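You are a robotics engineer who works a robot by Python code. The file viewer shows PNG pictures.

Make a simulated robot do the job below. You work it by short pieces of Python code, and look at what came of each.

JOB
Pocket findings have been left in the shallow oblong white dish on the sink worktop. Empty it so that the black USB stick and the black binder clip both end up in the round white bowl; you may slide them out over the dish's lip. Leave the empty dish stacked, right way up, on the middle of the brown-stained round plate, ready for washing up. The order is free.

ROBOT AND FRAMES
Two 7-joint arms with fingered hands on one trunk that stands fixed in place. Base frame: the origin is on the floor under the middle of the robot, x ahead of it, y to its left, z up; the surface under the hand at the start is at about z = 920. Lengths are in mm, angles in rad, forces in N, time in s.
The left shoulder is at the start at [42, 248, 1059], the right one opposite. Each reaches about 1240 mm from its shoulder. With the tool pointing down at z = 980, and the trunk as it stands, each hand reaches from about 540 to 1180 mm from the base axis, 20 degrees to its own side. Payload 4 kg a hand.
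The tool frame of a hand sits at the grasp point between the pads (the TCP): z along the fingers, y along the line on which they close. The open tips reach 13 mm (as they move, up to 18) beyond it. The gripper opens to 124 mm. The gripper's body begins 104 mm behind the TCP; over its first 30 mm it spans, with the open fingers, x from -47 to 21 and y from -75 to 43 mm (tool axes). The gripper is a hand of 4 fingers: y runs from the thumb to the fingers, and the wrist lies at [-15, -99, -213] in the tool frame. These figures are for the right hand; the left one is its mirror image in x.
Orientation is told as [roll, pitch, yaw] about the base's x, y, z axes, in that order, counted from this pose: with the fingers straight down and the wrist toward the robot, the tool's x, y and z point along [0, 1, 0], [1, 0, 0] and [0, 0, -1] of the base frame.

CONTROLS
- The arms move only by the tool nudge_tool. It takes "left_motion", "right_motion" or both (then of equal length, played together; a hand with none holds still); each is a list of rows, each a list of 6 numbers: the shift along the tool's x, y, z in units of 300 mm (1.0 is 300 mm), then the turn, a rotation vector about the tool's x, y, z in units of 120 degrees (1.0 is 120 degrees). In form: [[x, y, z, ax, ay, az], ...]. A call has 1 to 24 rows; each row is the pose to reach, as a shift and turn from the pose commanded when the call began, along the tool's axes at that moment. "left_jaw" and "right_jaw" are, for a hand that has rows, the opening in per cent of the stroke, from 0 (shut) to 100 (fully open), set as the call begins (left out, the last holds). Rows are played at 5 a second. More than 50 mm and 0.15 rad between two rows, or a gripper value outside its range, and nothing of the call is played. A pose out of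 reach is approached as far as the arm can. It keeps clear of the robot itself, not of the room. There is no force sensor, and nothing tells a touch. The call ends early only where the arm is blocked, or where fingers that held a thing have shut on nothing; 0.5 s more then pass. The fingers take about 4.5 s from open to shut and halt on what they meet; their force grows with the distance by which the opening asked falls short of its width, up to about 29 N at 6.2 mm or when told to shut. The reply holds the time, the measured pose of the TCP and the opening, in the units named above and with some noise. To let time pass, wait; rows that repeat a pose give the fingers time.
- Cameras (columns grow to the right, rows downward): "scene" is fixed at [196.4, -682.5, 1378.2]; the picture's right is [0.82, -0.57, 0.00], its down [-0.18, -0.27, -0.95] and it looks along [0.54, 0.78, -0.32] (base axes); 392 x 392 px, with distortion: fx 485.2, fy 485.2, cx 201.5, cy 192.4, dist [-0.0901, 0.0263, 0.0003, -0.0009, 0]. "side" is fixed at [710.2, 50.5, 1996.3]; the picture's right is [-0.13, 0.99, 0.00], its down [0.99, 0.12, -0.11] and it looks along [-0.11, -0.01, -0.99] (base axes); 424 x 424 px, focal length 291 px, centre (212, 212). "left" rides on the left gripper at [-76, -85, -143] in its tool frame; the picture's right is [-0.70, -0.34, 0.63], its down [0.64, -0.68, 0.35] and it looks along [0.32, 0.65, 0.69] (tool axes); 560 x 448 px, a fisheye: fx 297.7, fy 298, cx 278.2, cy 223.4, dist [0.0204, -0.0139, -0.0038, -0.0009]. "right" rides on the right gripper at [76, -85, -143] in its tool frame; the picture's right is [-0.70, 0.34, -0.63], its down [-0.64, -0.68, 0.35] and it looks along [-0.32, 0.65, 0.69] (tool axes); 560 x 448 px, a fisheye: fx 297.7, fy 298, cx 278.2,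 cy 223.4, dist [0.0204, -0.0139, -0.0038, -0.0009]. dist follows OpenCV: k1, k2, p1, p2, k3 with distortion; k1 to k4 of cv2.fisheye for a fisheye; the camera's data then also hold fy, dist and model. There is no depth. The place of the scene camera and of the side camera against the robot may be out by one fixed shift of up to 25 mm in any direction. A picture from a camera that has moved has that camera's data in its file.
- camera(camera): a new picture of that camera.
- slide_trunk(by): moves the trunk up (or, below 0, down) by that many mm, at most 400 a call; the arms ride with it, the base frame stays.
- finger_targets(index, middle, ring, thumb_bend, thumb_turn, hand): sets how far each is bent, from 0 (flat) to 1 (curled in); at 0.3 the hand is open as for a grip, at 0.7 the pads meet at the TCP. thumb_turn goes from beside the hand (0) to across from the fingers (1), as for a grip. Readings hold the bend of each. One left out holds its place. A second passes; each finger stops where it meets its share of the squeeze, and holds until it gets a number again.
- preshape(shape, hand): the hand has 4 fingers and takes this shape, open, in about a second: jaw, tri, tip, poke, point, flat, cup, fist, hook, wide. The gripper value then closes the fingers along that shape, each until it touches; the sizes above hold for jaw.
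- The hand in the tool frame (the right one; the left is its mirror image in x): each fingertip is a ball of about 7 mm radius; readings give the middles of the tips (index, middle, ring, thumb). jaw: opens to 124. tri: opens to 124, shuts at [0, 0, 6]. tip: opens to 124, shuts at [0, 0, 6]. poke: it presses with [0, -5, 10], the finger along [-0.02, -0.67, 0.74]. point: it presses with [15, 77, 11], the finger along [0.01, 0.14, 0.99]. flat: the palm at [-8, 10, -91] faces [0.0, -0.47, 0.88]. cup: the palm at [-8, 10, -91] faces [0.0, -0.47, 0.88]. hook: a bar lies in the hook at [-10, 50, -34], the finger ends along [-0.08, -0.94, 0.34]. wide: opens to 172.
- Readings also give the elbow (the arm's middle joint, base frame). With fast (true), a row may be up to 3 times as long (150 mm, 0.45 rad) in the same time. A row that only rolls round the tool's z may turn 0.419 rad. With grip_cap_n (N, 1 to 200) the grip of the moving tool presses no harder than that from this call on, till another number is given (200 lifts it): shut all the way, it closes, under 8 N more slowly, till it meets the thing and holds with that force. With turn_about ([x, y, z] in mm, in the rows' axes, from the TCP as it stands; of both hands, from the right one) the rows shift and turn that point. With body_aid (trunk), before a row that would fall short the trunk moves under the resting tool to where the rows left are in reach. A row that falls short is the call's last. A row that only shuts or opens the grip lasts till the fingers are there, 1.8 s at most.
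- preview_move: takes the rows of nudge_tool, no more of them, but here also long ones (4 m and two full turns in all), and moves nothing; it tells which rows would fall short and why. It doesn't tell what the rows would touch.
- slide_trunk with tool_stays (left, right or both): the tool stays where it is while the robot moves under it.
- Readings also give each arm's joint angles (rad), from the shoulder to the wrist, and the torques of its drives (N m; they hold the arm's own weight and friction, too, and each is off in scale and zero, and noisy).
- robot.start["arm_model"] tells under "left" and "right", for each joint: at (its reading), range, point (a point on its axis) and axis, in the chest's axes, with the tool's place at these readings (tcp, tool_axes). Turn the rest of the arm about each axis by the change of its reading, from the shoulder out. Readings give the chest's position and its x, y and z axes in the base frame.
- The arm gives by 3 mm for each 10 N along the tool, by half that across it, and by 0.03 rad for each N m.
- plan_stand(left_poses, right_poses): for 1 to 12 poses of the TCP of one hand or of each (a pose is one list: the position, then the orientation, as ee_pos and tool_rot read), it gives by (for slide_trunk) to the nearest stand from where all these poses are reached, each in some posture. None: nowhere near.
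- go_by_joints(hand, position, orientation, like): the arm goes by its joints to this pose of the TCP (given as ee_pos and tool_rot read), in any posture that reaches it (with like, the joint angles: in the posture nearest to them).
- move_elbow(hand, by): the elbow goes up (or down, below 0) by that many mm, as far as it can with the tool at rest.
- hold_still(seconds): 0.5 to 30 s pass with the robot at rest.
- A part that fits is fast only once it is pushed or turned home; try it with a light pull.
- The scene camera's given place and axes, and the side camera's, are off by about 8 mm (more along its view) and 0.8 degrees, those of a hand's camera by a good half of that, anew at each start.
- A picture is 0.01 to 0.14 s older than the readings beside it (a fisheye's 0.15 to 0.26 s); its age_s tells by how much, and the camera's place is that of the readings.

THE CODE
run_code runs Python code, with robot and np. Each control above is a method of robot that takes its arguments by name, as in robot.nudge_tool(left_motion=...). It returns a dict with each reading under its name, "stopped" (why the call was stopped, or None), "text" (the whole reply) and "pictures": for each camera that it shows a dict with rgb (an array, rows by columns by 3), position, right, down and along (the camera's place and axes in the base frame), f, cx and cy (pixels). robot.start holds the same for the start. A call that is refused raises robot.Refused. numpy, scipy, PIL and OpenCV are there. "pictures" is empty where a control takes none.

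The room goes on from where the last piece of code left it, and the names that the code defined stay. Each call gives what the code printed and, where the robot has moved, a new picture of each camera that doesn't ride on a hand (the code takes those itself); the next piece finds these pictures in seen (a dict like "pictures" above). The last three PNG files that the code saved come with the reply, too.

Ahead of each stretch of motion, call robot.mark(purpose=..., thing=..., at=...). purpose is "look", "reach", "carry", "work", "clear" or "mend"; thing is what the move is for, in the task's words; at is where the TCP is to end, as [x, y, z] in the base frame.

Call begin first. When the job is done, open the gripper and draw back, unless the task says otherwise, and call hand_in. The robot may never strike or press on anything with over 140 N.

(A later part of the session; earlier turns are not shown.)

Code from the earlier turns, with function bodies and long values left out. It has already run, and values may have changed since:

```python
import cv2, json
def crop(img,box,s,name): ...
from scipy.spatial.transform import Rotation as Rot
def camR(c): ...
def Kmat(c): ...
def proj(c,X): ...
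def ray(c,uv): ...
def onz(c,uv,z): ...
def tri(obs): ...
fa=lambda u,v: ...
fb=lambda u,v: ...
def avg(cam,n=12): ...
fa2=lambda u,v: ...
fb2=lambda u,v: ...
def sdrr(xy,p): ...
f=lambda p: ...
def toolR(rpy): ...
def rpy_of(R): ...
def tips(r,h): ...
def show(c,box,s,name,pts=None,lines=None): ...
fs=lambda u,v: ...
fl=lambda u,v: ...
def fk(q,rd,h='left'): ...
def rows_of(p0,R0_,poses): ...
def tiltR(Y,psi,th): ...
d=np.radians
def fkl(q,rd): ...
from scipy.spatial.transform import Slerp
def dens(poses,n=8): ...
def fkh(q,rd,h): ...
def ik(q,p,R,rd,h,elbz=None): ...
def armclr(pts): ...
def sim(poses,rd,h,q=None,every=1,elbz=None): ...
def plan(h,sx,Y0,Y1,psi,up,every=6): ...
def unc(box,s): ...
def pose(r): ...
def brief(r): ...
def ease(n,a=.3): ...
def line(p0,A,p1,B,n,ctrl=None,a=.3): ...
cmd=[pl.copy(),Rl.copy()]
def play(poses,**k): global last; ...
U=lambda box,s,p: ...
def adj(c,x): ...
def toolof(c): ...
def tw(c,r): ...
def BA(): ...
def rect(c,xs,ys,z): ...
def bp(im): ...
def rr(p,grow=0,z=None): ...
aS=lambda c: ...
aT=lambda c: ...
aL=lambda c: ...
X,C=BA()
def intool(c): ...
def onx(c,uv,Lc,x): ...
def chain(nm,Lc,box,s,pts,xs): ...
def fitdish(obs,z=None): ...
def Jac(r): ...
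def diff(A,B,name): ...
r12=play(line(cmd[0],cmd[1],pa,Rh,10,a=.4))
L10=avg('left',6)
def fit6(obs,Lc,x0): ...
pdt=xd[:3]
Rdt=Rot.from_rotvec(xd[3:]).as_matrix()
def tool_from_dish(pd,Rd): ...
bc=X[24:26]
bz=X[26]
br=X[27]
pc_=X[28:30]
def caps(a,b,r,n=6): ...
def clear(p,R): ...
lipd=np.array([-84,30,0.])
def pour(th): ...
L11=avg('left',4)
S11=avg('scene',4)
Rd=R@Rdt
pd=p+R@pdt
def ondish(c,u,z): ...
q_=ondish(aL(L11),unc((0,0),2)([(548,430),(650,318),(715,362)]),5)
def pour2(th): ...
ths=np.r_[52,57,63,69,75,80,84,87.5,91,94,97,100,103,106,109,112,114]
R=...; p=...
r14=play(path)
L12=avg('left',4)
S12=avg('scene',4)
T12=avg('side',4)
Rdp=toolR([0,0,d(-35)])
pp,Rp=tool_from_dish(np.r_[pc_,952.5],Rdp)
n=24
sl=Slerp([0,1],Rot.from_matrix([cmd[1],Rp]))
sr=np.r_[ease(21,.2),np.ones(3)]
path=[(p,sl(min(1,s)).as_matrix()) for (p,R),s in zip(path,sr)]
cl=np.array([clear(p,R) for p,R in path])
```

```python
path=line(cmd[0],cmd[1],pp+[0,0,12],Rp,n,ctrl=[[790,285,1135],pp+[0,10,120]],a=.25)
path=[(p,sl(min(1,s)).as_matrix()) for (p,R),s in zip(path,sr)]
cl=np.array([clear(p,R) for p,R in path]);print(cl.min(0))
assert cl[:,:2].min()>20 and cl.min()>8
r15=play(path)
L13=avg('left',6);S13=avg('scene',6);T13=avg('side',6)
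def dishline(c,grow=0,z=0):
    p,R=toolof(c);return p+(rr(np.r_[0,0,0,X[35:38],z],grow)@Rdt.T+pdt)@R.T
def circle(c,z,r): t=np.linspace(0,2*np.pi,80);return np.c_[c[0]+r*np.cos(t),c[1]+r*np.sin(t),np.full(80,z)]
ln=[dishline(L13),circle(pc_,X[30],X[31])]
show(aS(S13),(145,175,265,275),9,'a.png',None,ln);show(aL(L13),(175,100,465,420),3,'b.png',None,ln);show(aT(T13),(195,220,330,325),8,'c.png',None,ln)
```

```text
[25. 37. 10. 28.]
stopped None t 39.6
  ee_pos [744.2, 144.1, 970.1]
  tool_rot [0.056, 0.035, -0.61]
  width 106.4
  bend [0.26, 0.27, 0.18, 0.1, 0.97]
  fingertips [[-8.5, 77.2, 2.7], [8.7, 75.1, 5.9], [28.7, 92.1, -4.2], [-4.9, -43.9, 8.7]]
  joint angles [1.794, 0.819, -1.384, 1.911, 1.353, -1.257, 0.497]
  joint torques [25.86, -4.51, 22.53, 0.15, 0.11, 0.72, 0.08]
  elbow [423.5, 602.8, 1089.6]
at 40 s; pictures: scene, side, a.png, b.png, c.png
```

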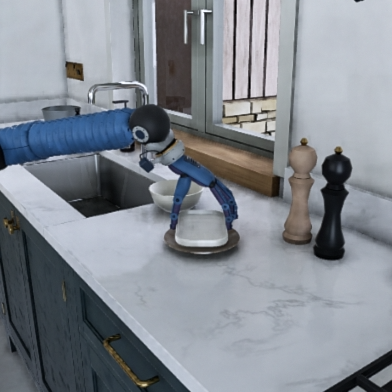

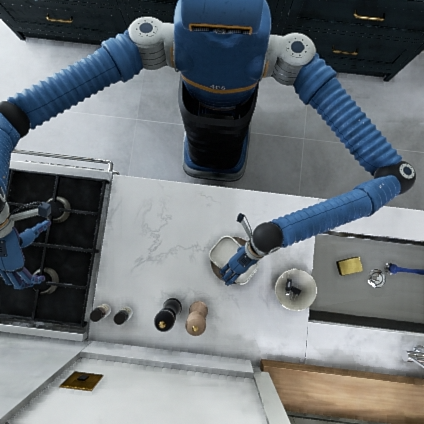

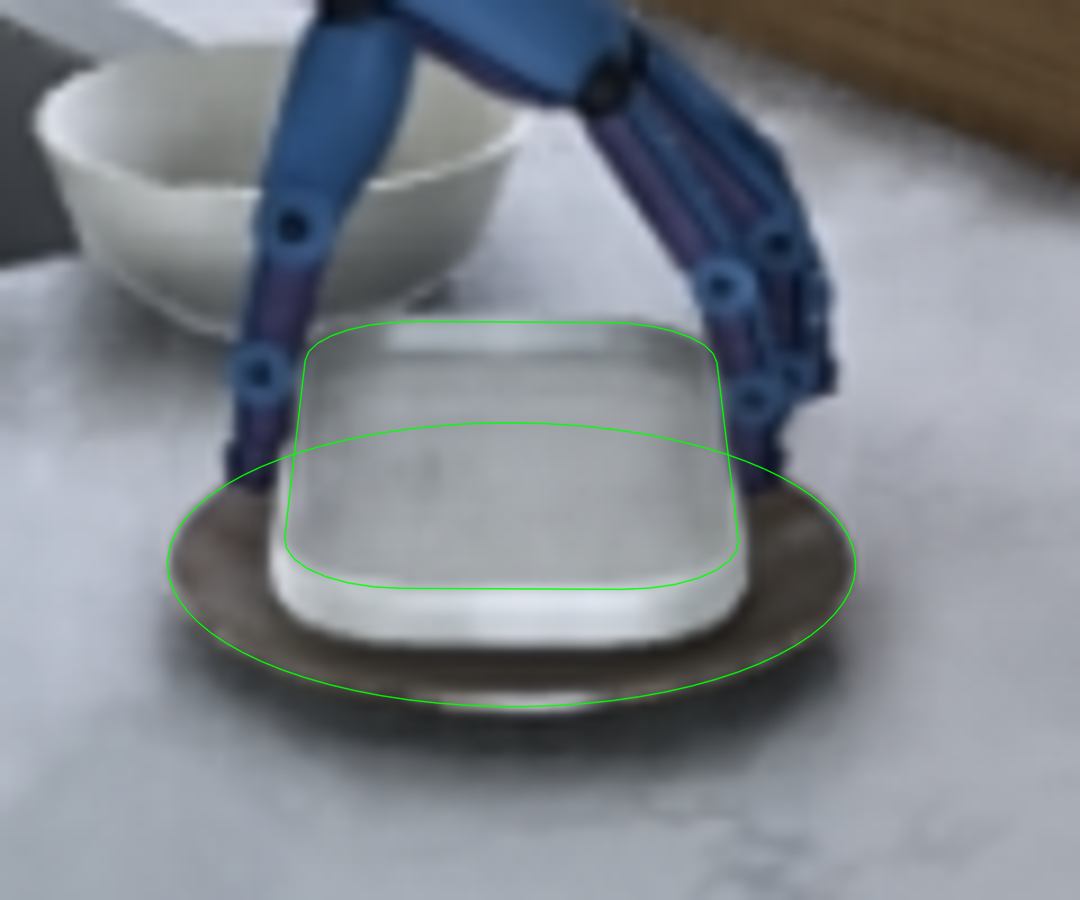

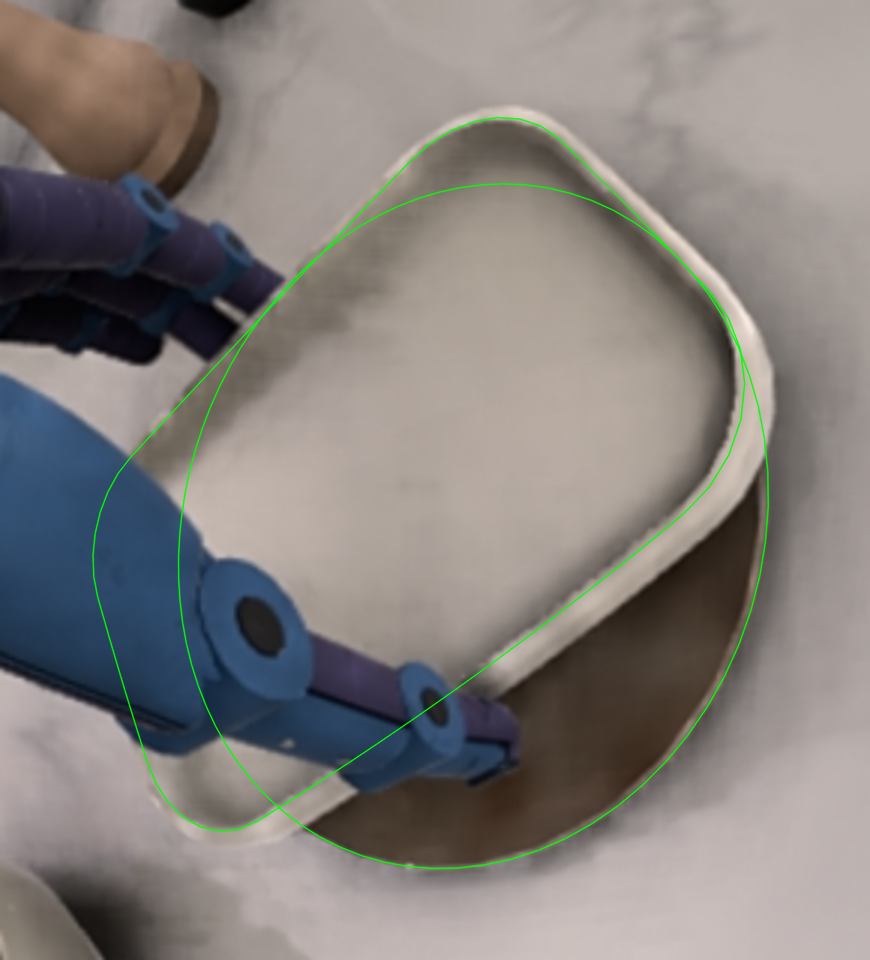

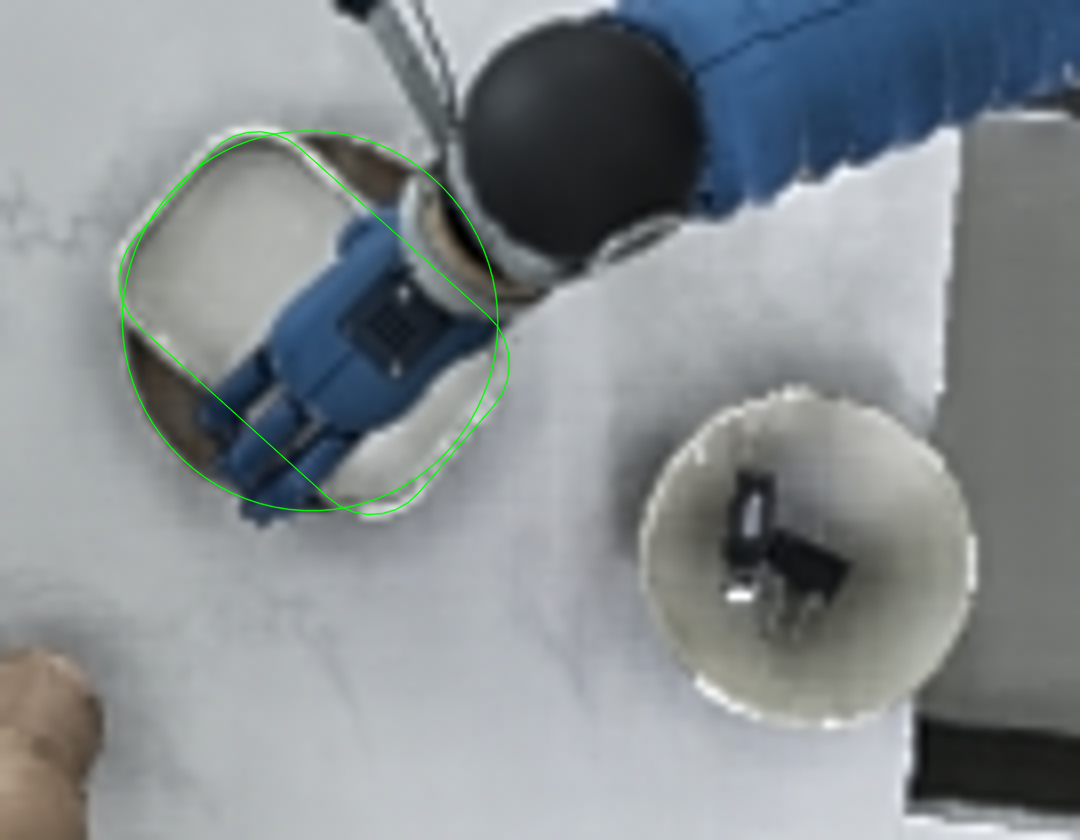

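```python
pq=pp+1.5*Rdp[:,0]+0.5*Rdp[:,1]+[0,0,-3]
r16=play(line(cmd[0],cmd[1],pq,Rp,6,a=.35))
L14=avg('left',6);S14=avg('scene',6)
print(pq,toolof(L14)[0],toolof(L13)[0]-pp-[0,0,12],np.array(r16['left_joint torques'])-r15['left_joint torques'])
ln=[dishline(L14),circle(pc_,X[30],X[31])]
show(aS(S14),(145,175,265,275),9,'a.png',None,None);diff(L13,L14,'b.png')
```

```text
stopped None t 41.8
  ee_pos [744.8, 145.8, 954.5]
  tool_rot [0.056, 0.035, -0.61]
  width 106.4
  bend [0.26, 0.27, 0.18, 0.1, 0.97]
  fingertips [[-8.5, 77.2, 2.7], [8.7, 75.1, 5.9], [28.7, 92.1, -4.2], [-4.9, -43.9, 8.7]]
  joint angles [1.785, 0.827, -1.405, 1.918, 1.339, -1.234, 0.501]
  joint torques [26.44, -3.94, 22.79, 0.01, 0.16, 0.52, 0.11]
  elbow [420.8, 607.5, 1086.1]
[745.65 144.91 952.73] [744.21 146.61 954.01] [-0.7  -0.71  1.65] [ 0.58  0.57  0.26 -0.14  0.05 -0.2   0.03]
at 42 s; pictures: scene, side, a.png, b.png
```

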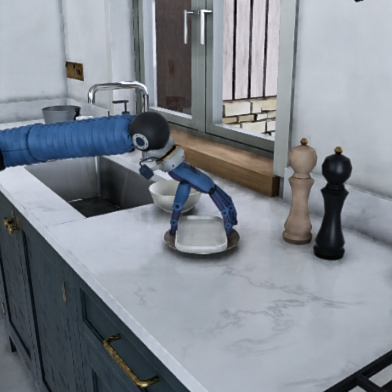

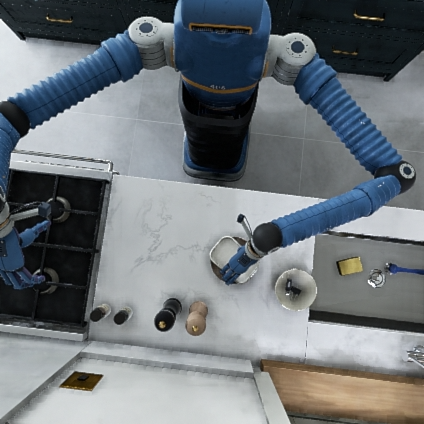

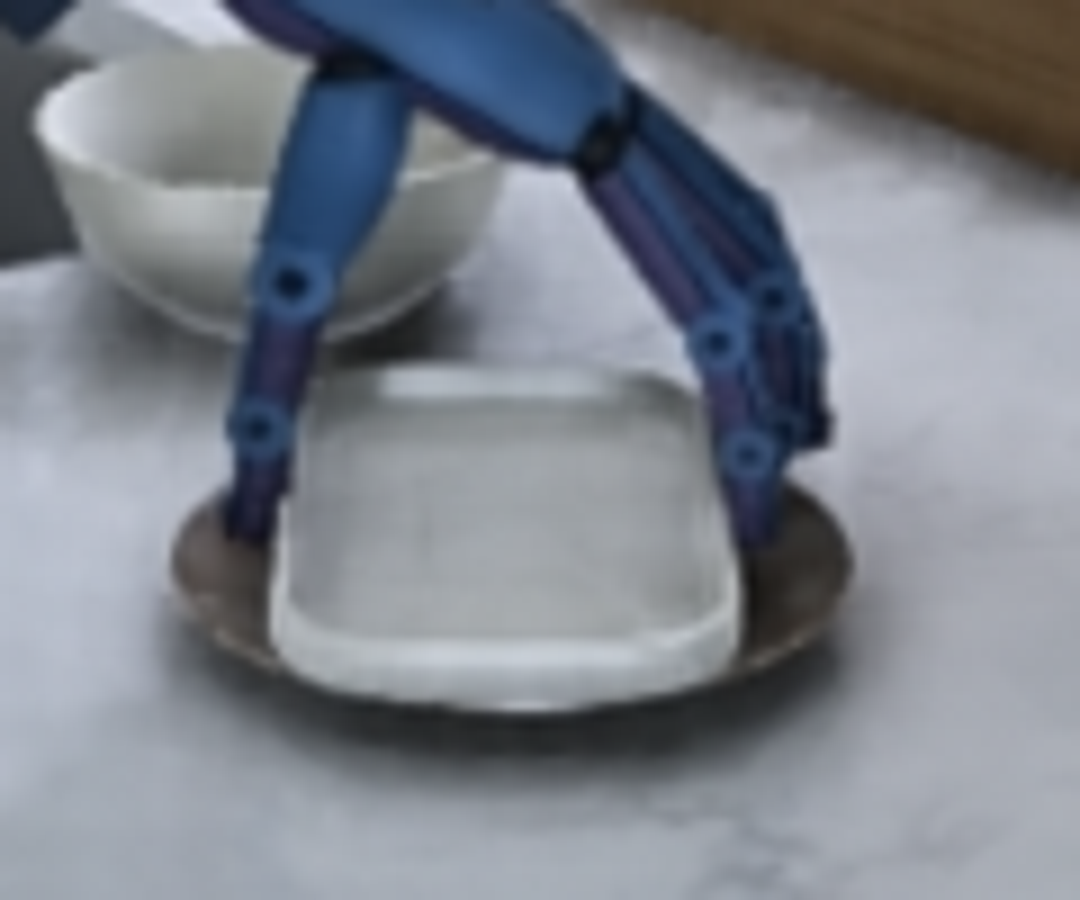

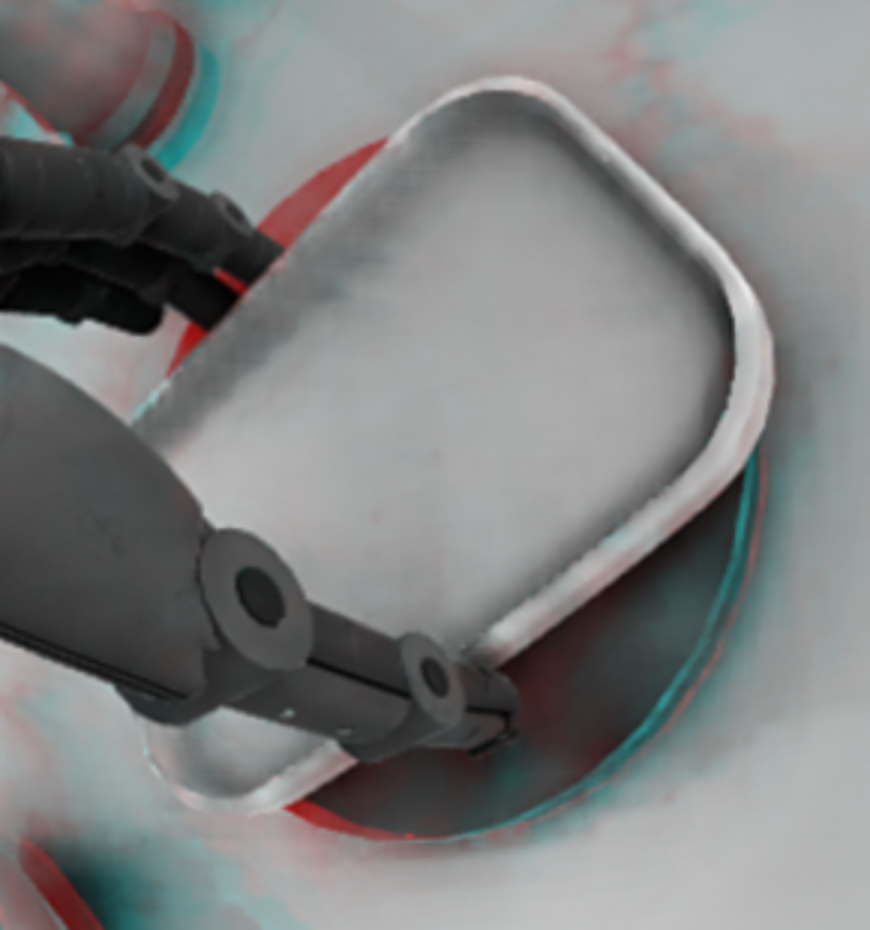

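```python
pq=pq+[0.5,-0.8,-3.5]
r17=play(line(cmd[0],cmd[1],pq,Rp,2))
L15=avg('left',6);S15=avg('scene',6)
print(pq,toolof(L15)[0],np.array(r17['left_joint torques'])-r16['left_joint torques'])
show(aS(S15),(145,175,265,275),9,'a.png',None,None);diff(L14,L15,'b.png')
```

```text
stopped None t 42.7
  ee_pos [745.0, 144.3, 950.7]
  tool_rot [0.056, 0.035, -0.61]
  width 106.4
  bend [0.26, 0.27, 0.18, 0.1, 0.97]
  fingertips [[-8.5, 77.2, 2.7], [8.7, 75.1, 5.9], [28.7, 92.1, -4.2], [-4.9, -43.9, 8.7]]
  joint angles [1.782, 0.824, -1.407, 1.918, 1.333, -1.232, 0.504]
  joint torques [26.08, -4.05, 23.03, 0.82, 0.11, 0.77, 0.04]
  elbow [423.0, 605.8, 1085.1]
[746.15 144.11 949.23] [746.55 144.1  951.12] [-0.36 -0.11  0.24  0.81 -0.05  0.25 -0.07]
at 43 s; pictures: scene, side, a.png, b.png
```

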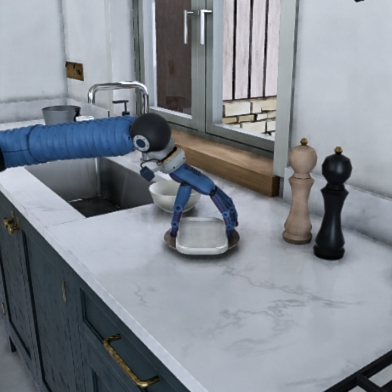

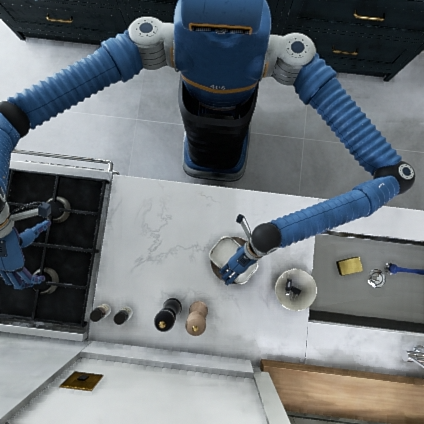

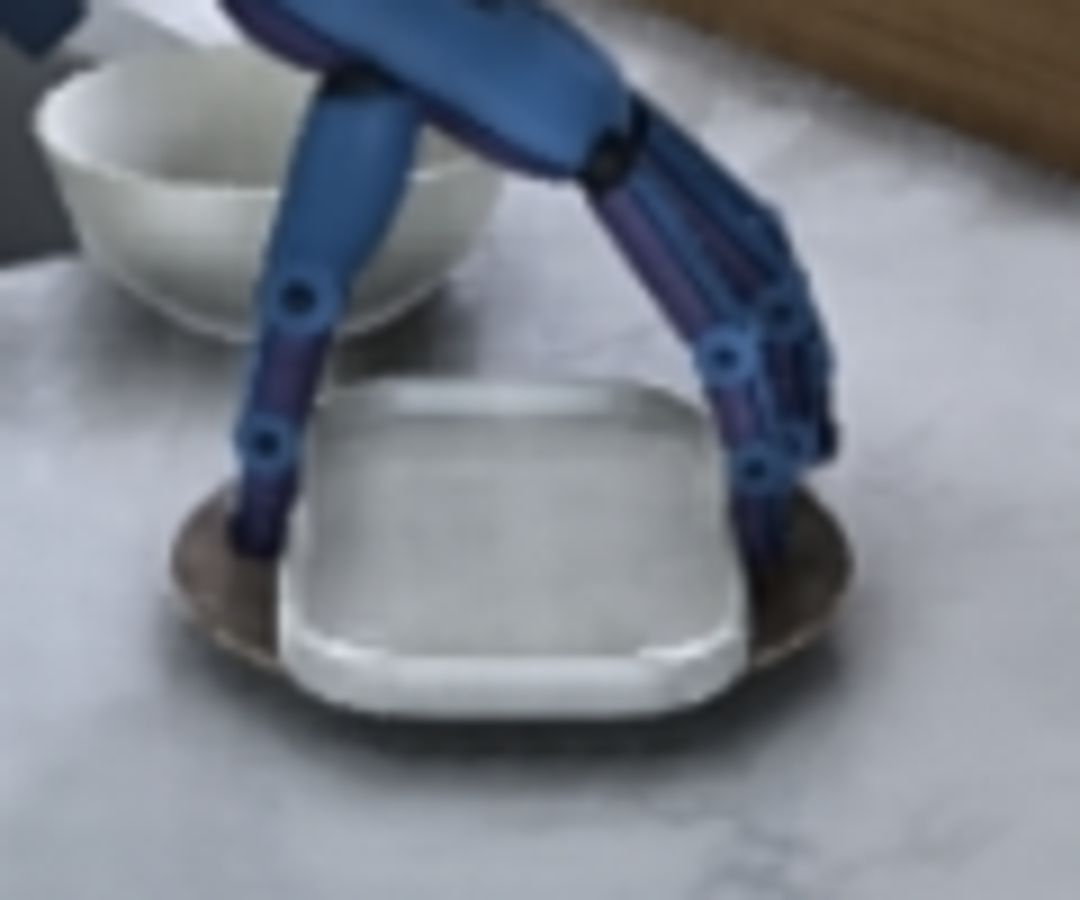

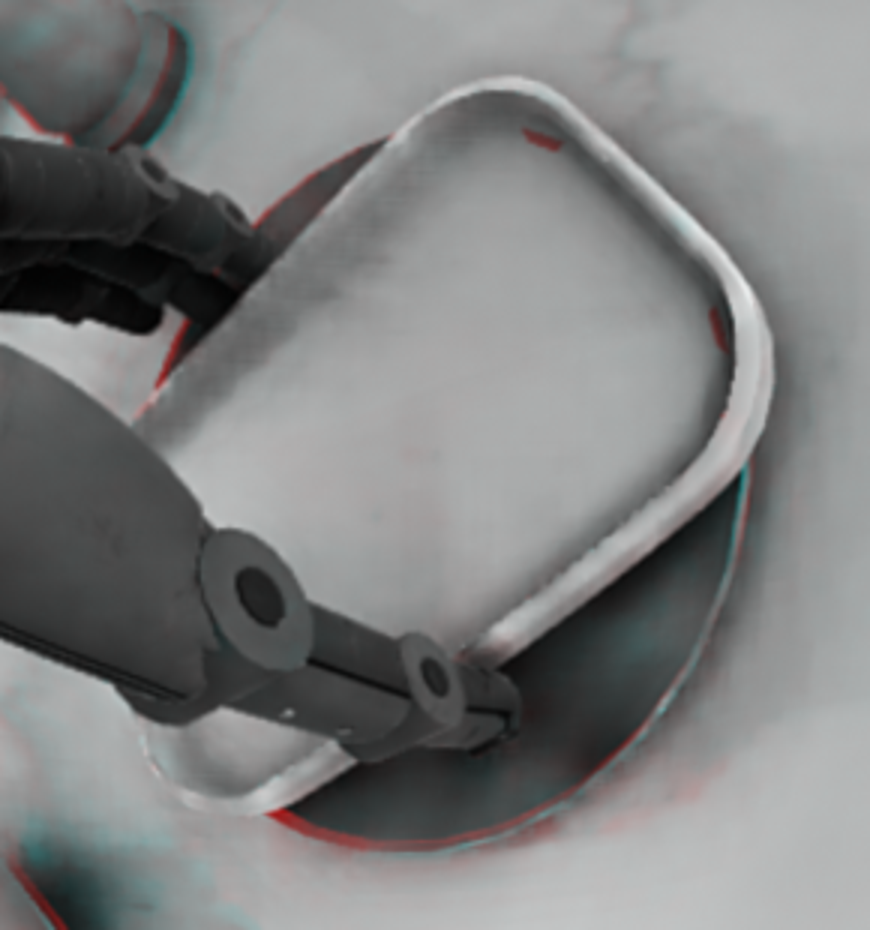

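```python
show(L15,(195,110,445,410),4,'a.png')
for r in (r12,r15,r16,r17): print(r['left_joint torques'])
print(dishline(L15)[:,2].min(),dishline(L15)[:,2].max())
```

```text
[26.65, -7.43, 22.02, -2.8, -0.03, 0.34, 0.07]
[25.86, -4.51, 22.53, 0.15, 0.11, 0.72, 0.08]
[26.44, -3.94, 22.79, 0.01, 0.16, 0.52, 0.11]
[26.08, -4.05, 23.03, 0.82, 0.11, 0.77, 0.04]
947.3745348463775 948.2915641351387
at 43 s; pictures: a.png
```

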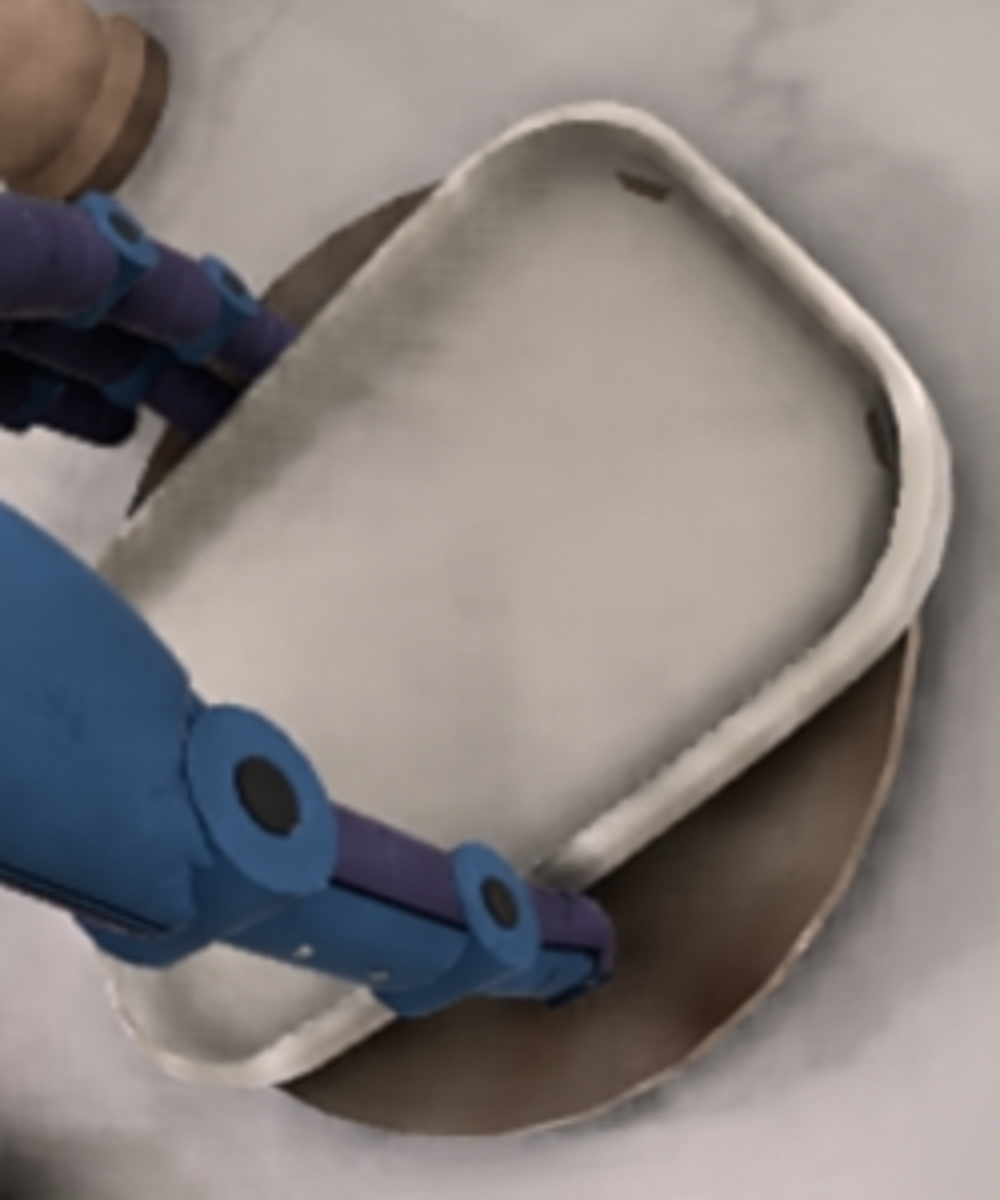

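```python
pq=pq+[0,0,-2.5]
r18=play([(pq,Rp)])
L16=avg('left',6);S16=avg('scene',6)
print(pq,toolof(L16)[0],np.array(r18['left_joint torques'])-r17['left_joint torques'])
show(aS(S16),(145,175,265,275),9,'a.png',None,None);diff(L15,L16,'b.png')
```

```text
stopped None t 43.3
  ee_pos [745.8, 143.3, 948.4]
  tool_rot [0.056, 0.035, -0.61]
  width 106.4
  bend [0.26, 0.27, 0.18, 0.1, 0.97]
  fingertips [[-8.5, 77.2, 2.7], [8.7, 75.1, 5.9], [28.7, 92.1, -4.2], [-4.9, -43.9, 8.7]]
  joint angles [1.778, 0.824, -1.407, 1.92, 1.33, -1.23, 0.506]
  joint torques [25.48, -4.23, 22.45, 0.1, -0.07, 0.74, 0.05]
  elbow [419.6, 604.0, 1082.7]
[746.15 144.11 946.73] [744.73 144.52 950.31] [-0.6  -0.18 -0.58 -0.72 -0.18 -0.03  0.01]
at 43 s; pictures: scene, side, a.png, b.png
```

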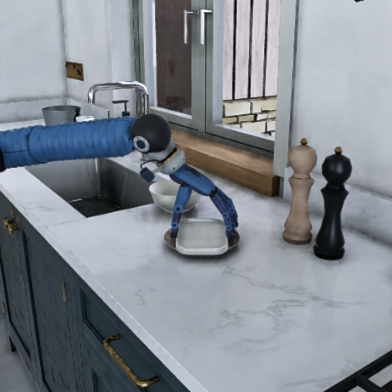

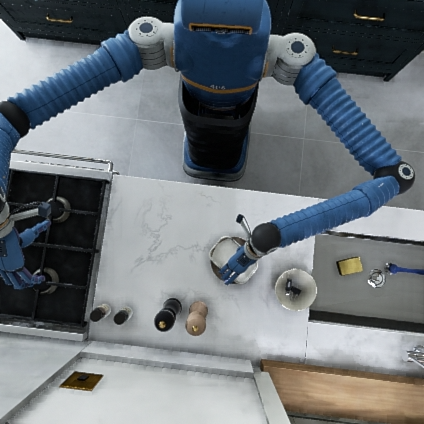

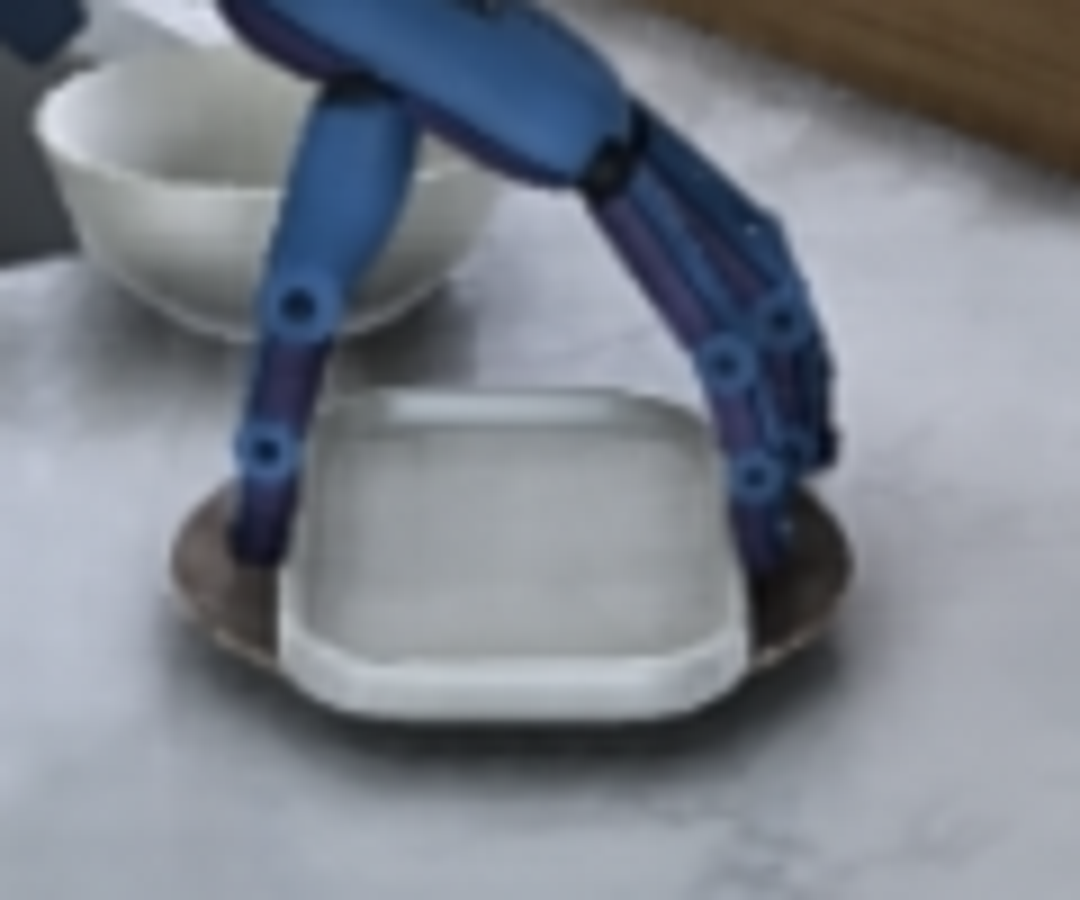

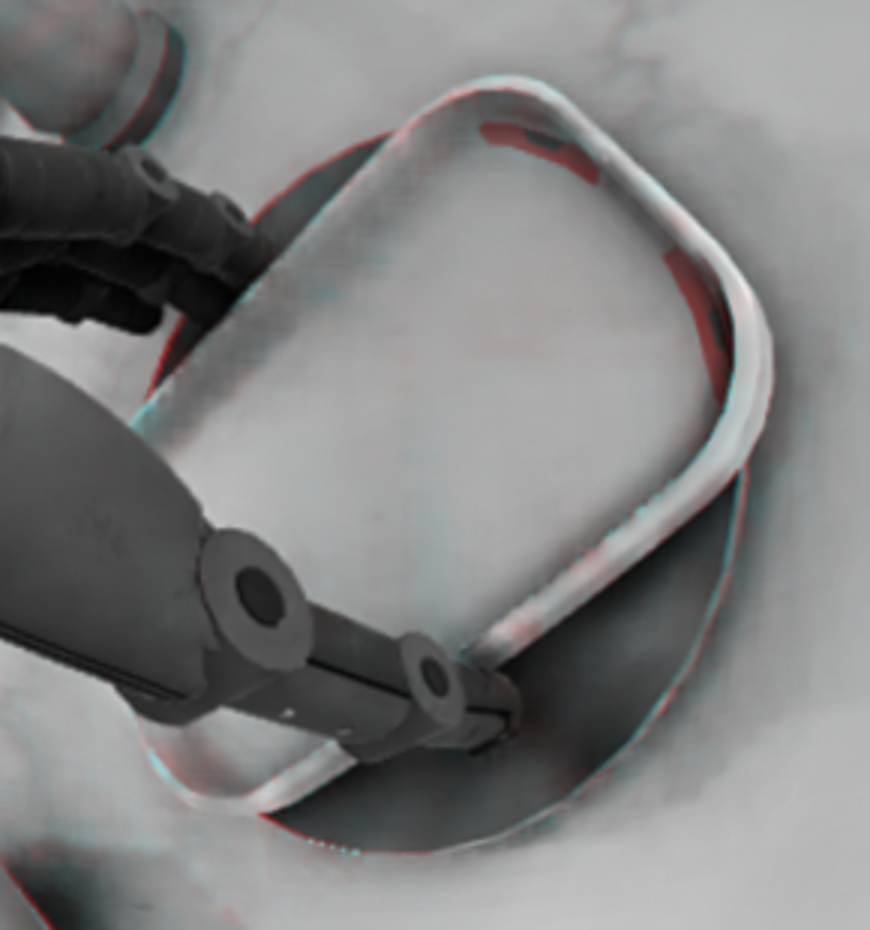

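```python
pend=np.array([690,215,1150.])
robot.mark(purpose='clear',thing='empty dish on the plate',at=[float(v) for v in pend])
r19=robot.preshape(shape='wide',hand='left');brief(r19)
L17=avg('left',4);S17=avg('scene',4)
show(aS(S17),(135,175,275,275),8,'a.png',None,None);show(L17,(150,100,470,448),3,'b.png')
```

```text
stopped None t 44.2
  ee_pos [746.3, 143.3, 948.4]
  tool_rot [0.058, 0.034, -0.611]
  width 168.2
  bend [0.17, 0.19, 0.18, 0.42, 0.97]
  fingertips [[-8.1, 93.0, -11.8], [9.9, 92.6, -11.8], [25.7, 91.9, -14.8], [-0.1, -90.3, -13.0]]
  joint angles [1.778, 0.824, -1.407, 1.918, 1.33, -1.229, 0.504]
  joint torques [24.75, -3.47, 20.71, 0.54, 0.01, 0.43, 0.1]
  elbow [421.3, 604.9, 1084.8]
at 44 s; pictures: scene, side, a.png, b.png
```

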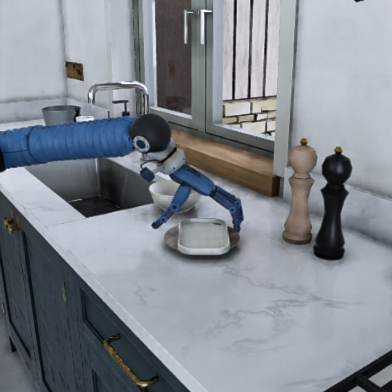

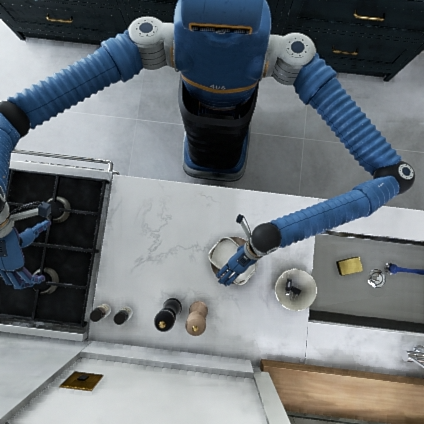

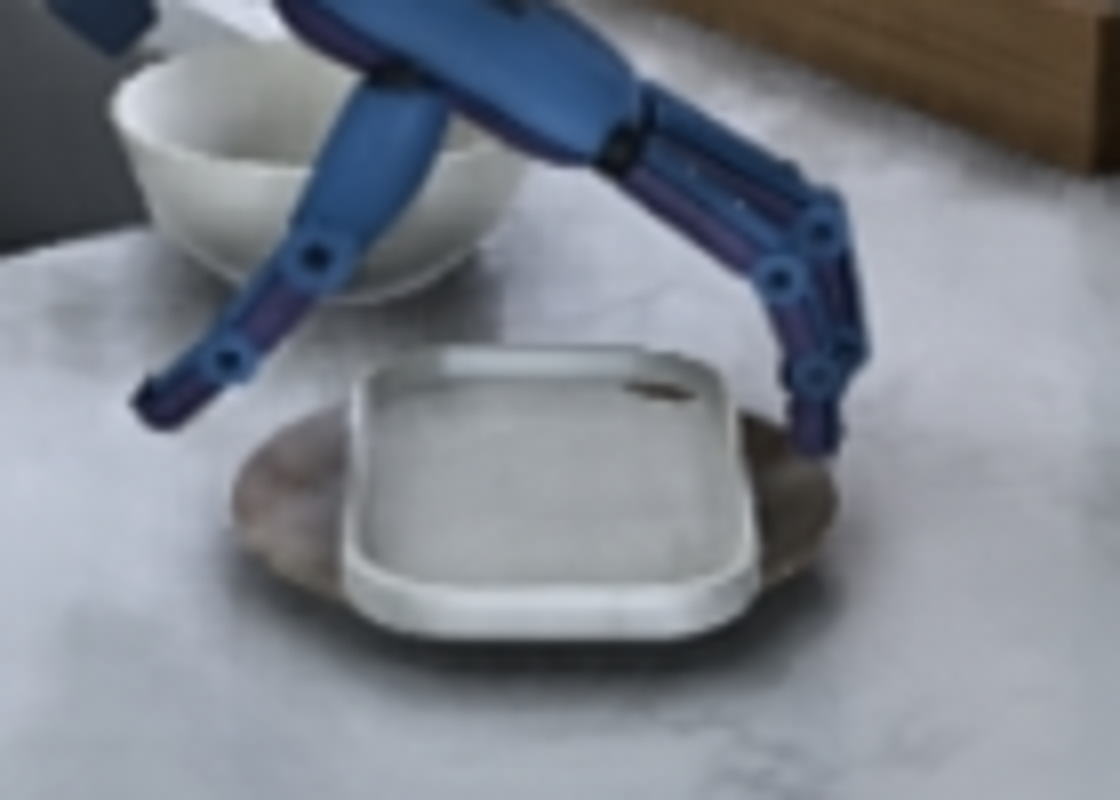

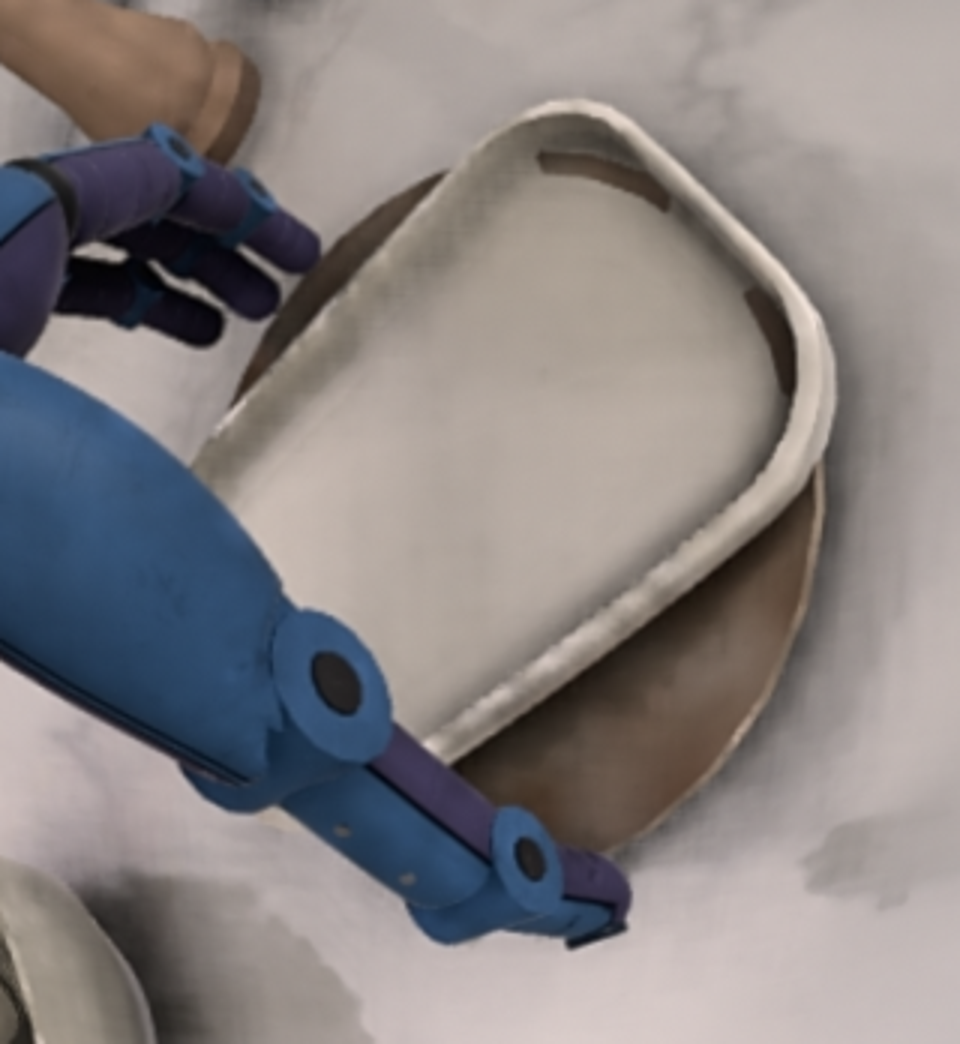

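```python
pend=np.array([600,200,1130.])
robot.mark(purpose='clear',thing='empty dish on the plate',at=[float(v) for v in pend])
path=line(cmd[0],cmd[1],pend,Rp,12,ctrl=[cmd[0]+[0,0,130]],a=.3)
sim(path,r19,'left',every=4)
r20=play(path)
S18=avg('scene',8);T18=avg('side',8);L18=avg('left',4)
show(S18,(135,170,275,275),8,'a.png');show(aT(T18),(195,220,330,325),8,'b.png',[np.r_[pc_,945]],[circle(pc_,X[30],X[31]),circle(bc,bz,br)]);show(L18,(0,0,560,448),2,'c.png')
```

```text
[ 736.  148. 1010.] [ 1.84  0.83 -1.37  1.9   1.42 -1.3   0.48] 0.0 elb [ 416.  606. 1111.] wr [ 657.  208. 1234.] clr 208
[ 667.  175. 1097.] [ 1.95  0.9  -1.29  1.99  1.55 -1.41  0.5 ] 0.0 elb [ 380.  633. 1147.] wr [ 588.  235. 1322.] clr 255
[ 600.  200. 1130.] [ 2.01  0.99 -1.24  2.1   1.64 -1.47  0.54] 0.0 elb [ 342.  661. 1158.] wr [ 521.  261. 1355.] clr 284
stopped None t 47.4
  ee_pos [599.1, 200.8, 1134.4]
  tool_rot [0.058, 0.034, -0.611]
  width 170.7
  bend [0.17, 0.19, 0.17, 0.43, 0.97]
  fingertips [[-8.1, 93.0, -11.8], [9.3, 92.8, -13.0], [24.7, 93.2, -16.6], [0.7, -91.2, -14.4]]
  joint angles [2.019, 0.979, -1.246, 2.101, 1.634, -1.47, 0.552]
  joint torques [19.08, -10.62, 16.46, -3.34, 0.24, 0.17, 0.1]
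  elbow [345.2, 659.6, 1160.3]
at 47 s; pictures: scene, side, a.png, b.png, c.png
```

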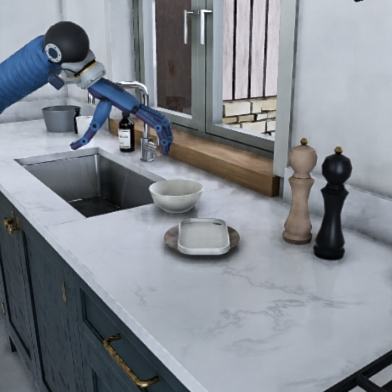

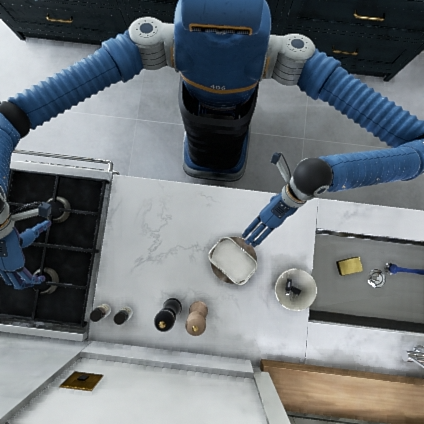

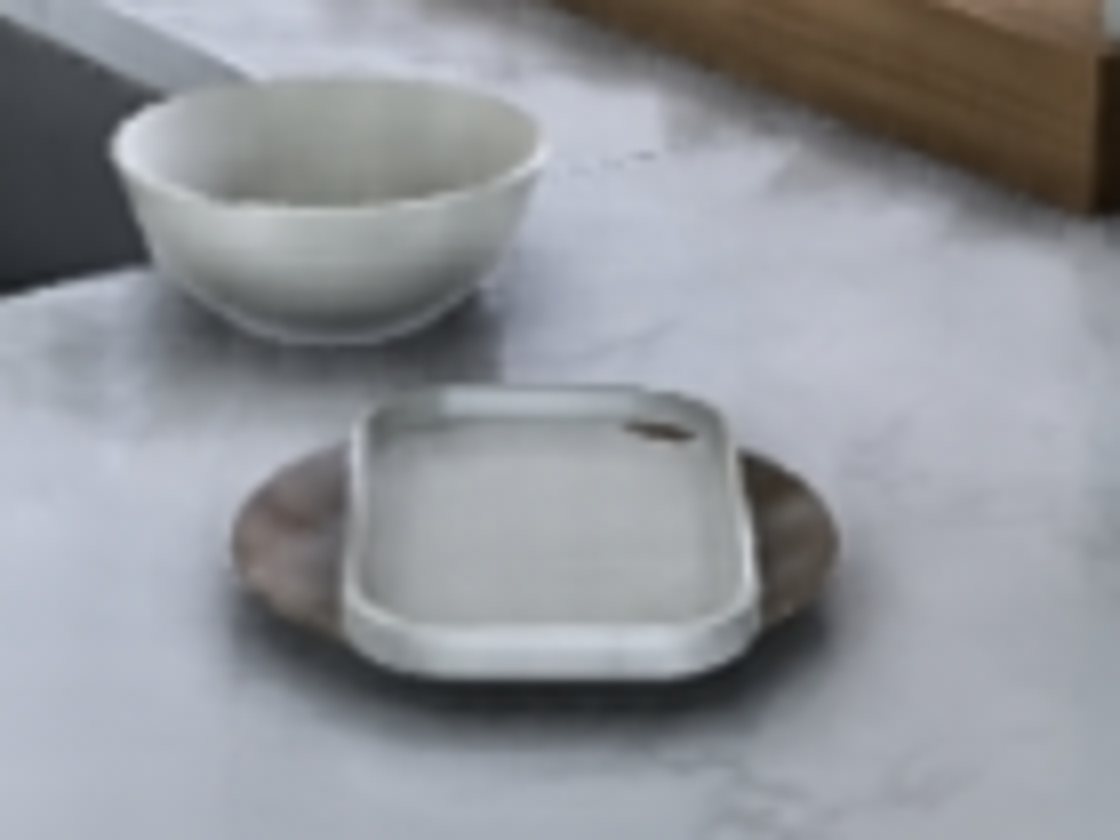

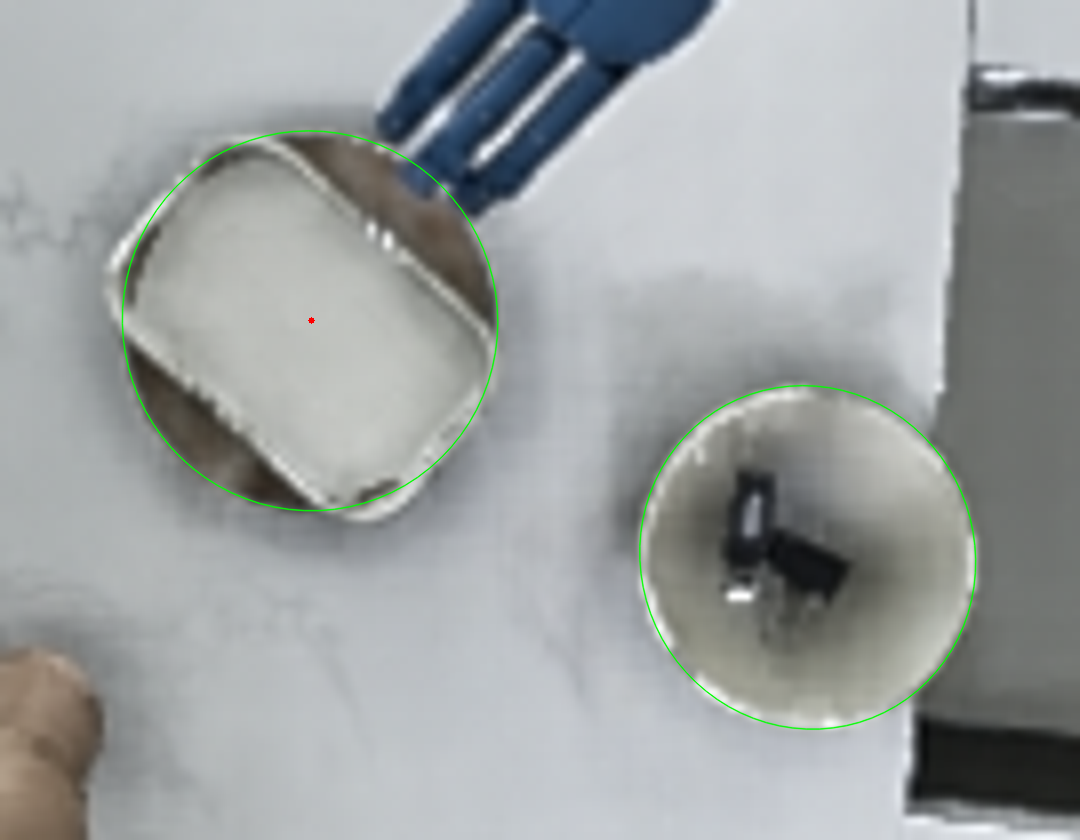

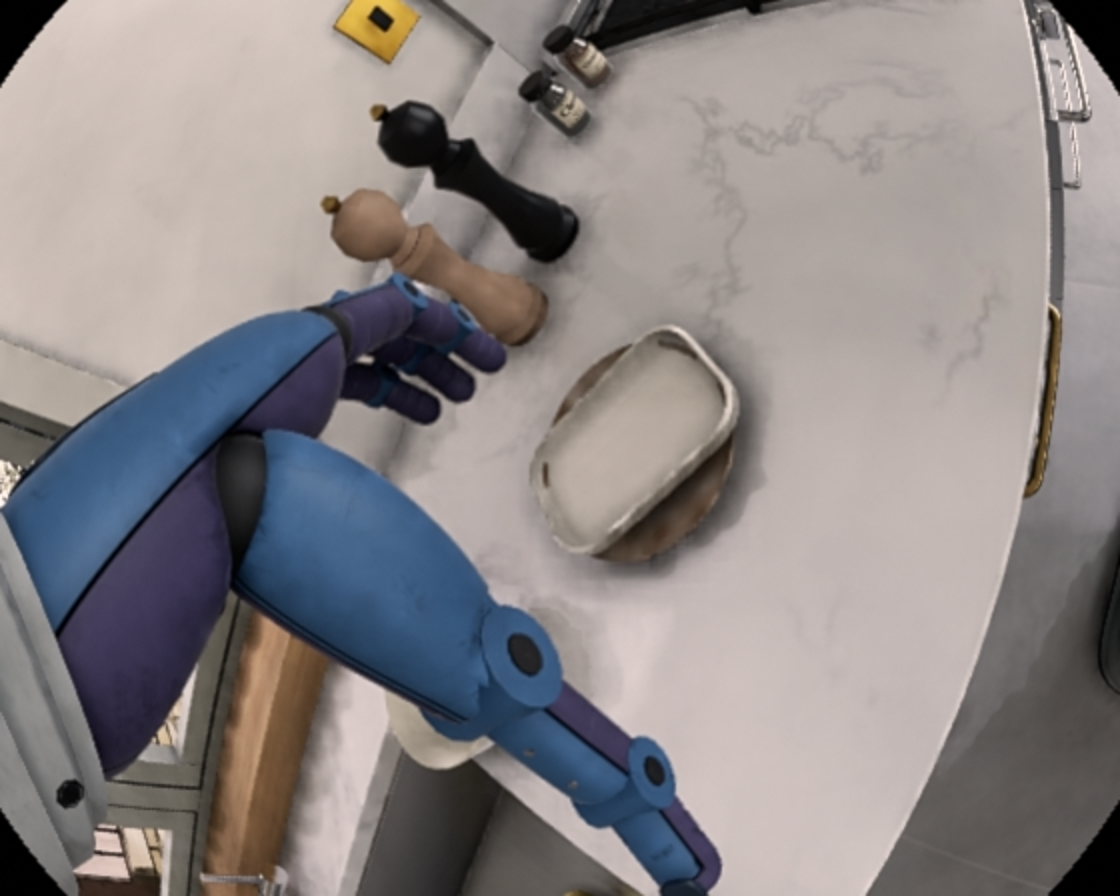

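```python
rT=unc((195,220),8)([(250,143),(200,165),(150,220),(115,275),(125,330),(190,385),(260,445),(325,503),(370,514),(420,473),(470,412),(495,355),(460,302),(388,240),(310,175)])
rS=unc((135,170),8)([(450,390),(550,389),(640,391),(715,415),(738,490),(748,570),(720,608),(640,626),(520,628),(410,620),(358,585),(353,510),(360,430)])
Df=fitdish([(C['T'],rT),(C['S'],rS)]);print('offset from the plate middle',Df[:2]-pc_)
a=S17['rgb'][222:260,176:232].astype(np.float32).mean(2);b=S18['rgb'][222:260,176:232].astype(np.float32).mean(2)
print(cv2.phaseCorrelate(a,b,cv2.createHanningWindow(a.shape[::-1],cv2.CV_32F)))
```

```text
[759.1  128.55   0.98 165.86 105.8   27.75 946.81] 56.42341529300758 1.3193067422676064
offset from the plate middle [ 2.57 -2.83]
((0.11287873513464675, -0.060452685353357793), 0.9381076232592265)
at 47 s; pictures: none, as the robot has not moved
```

Request:
hand_in()

```text
Handed in.
```

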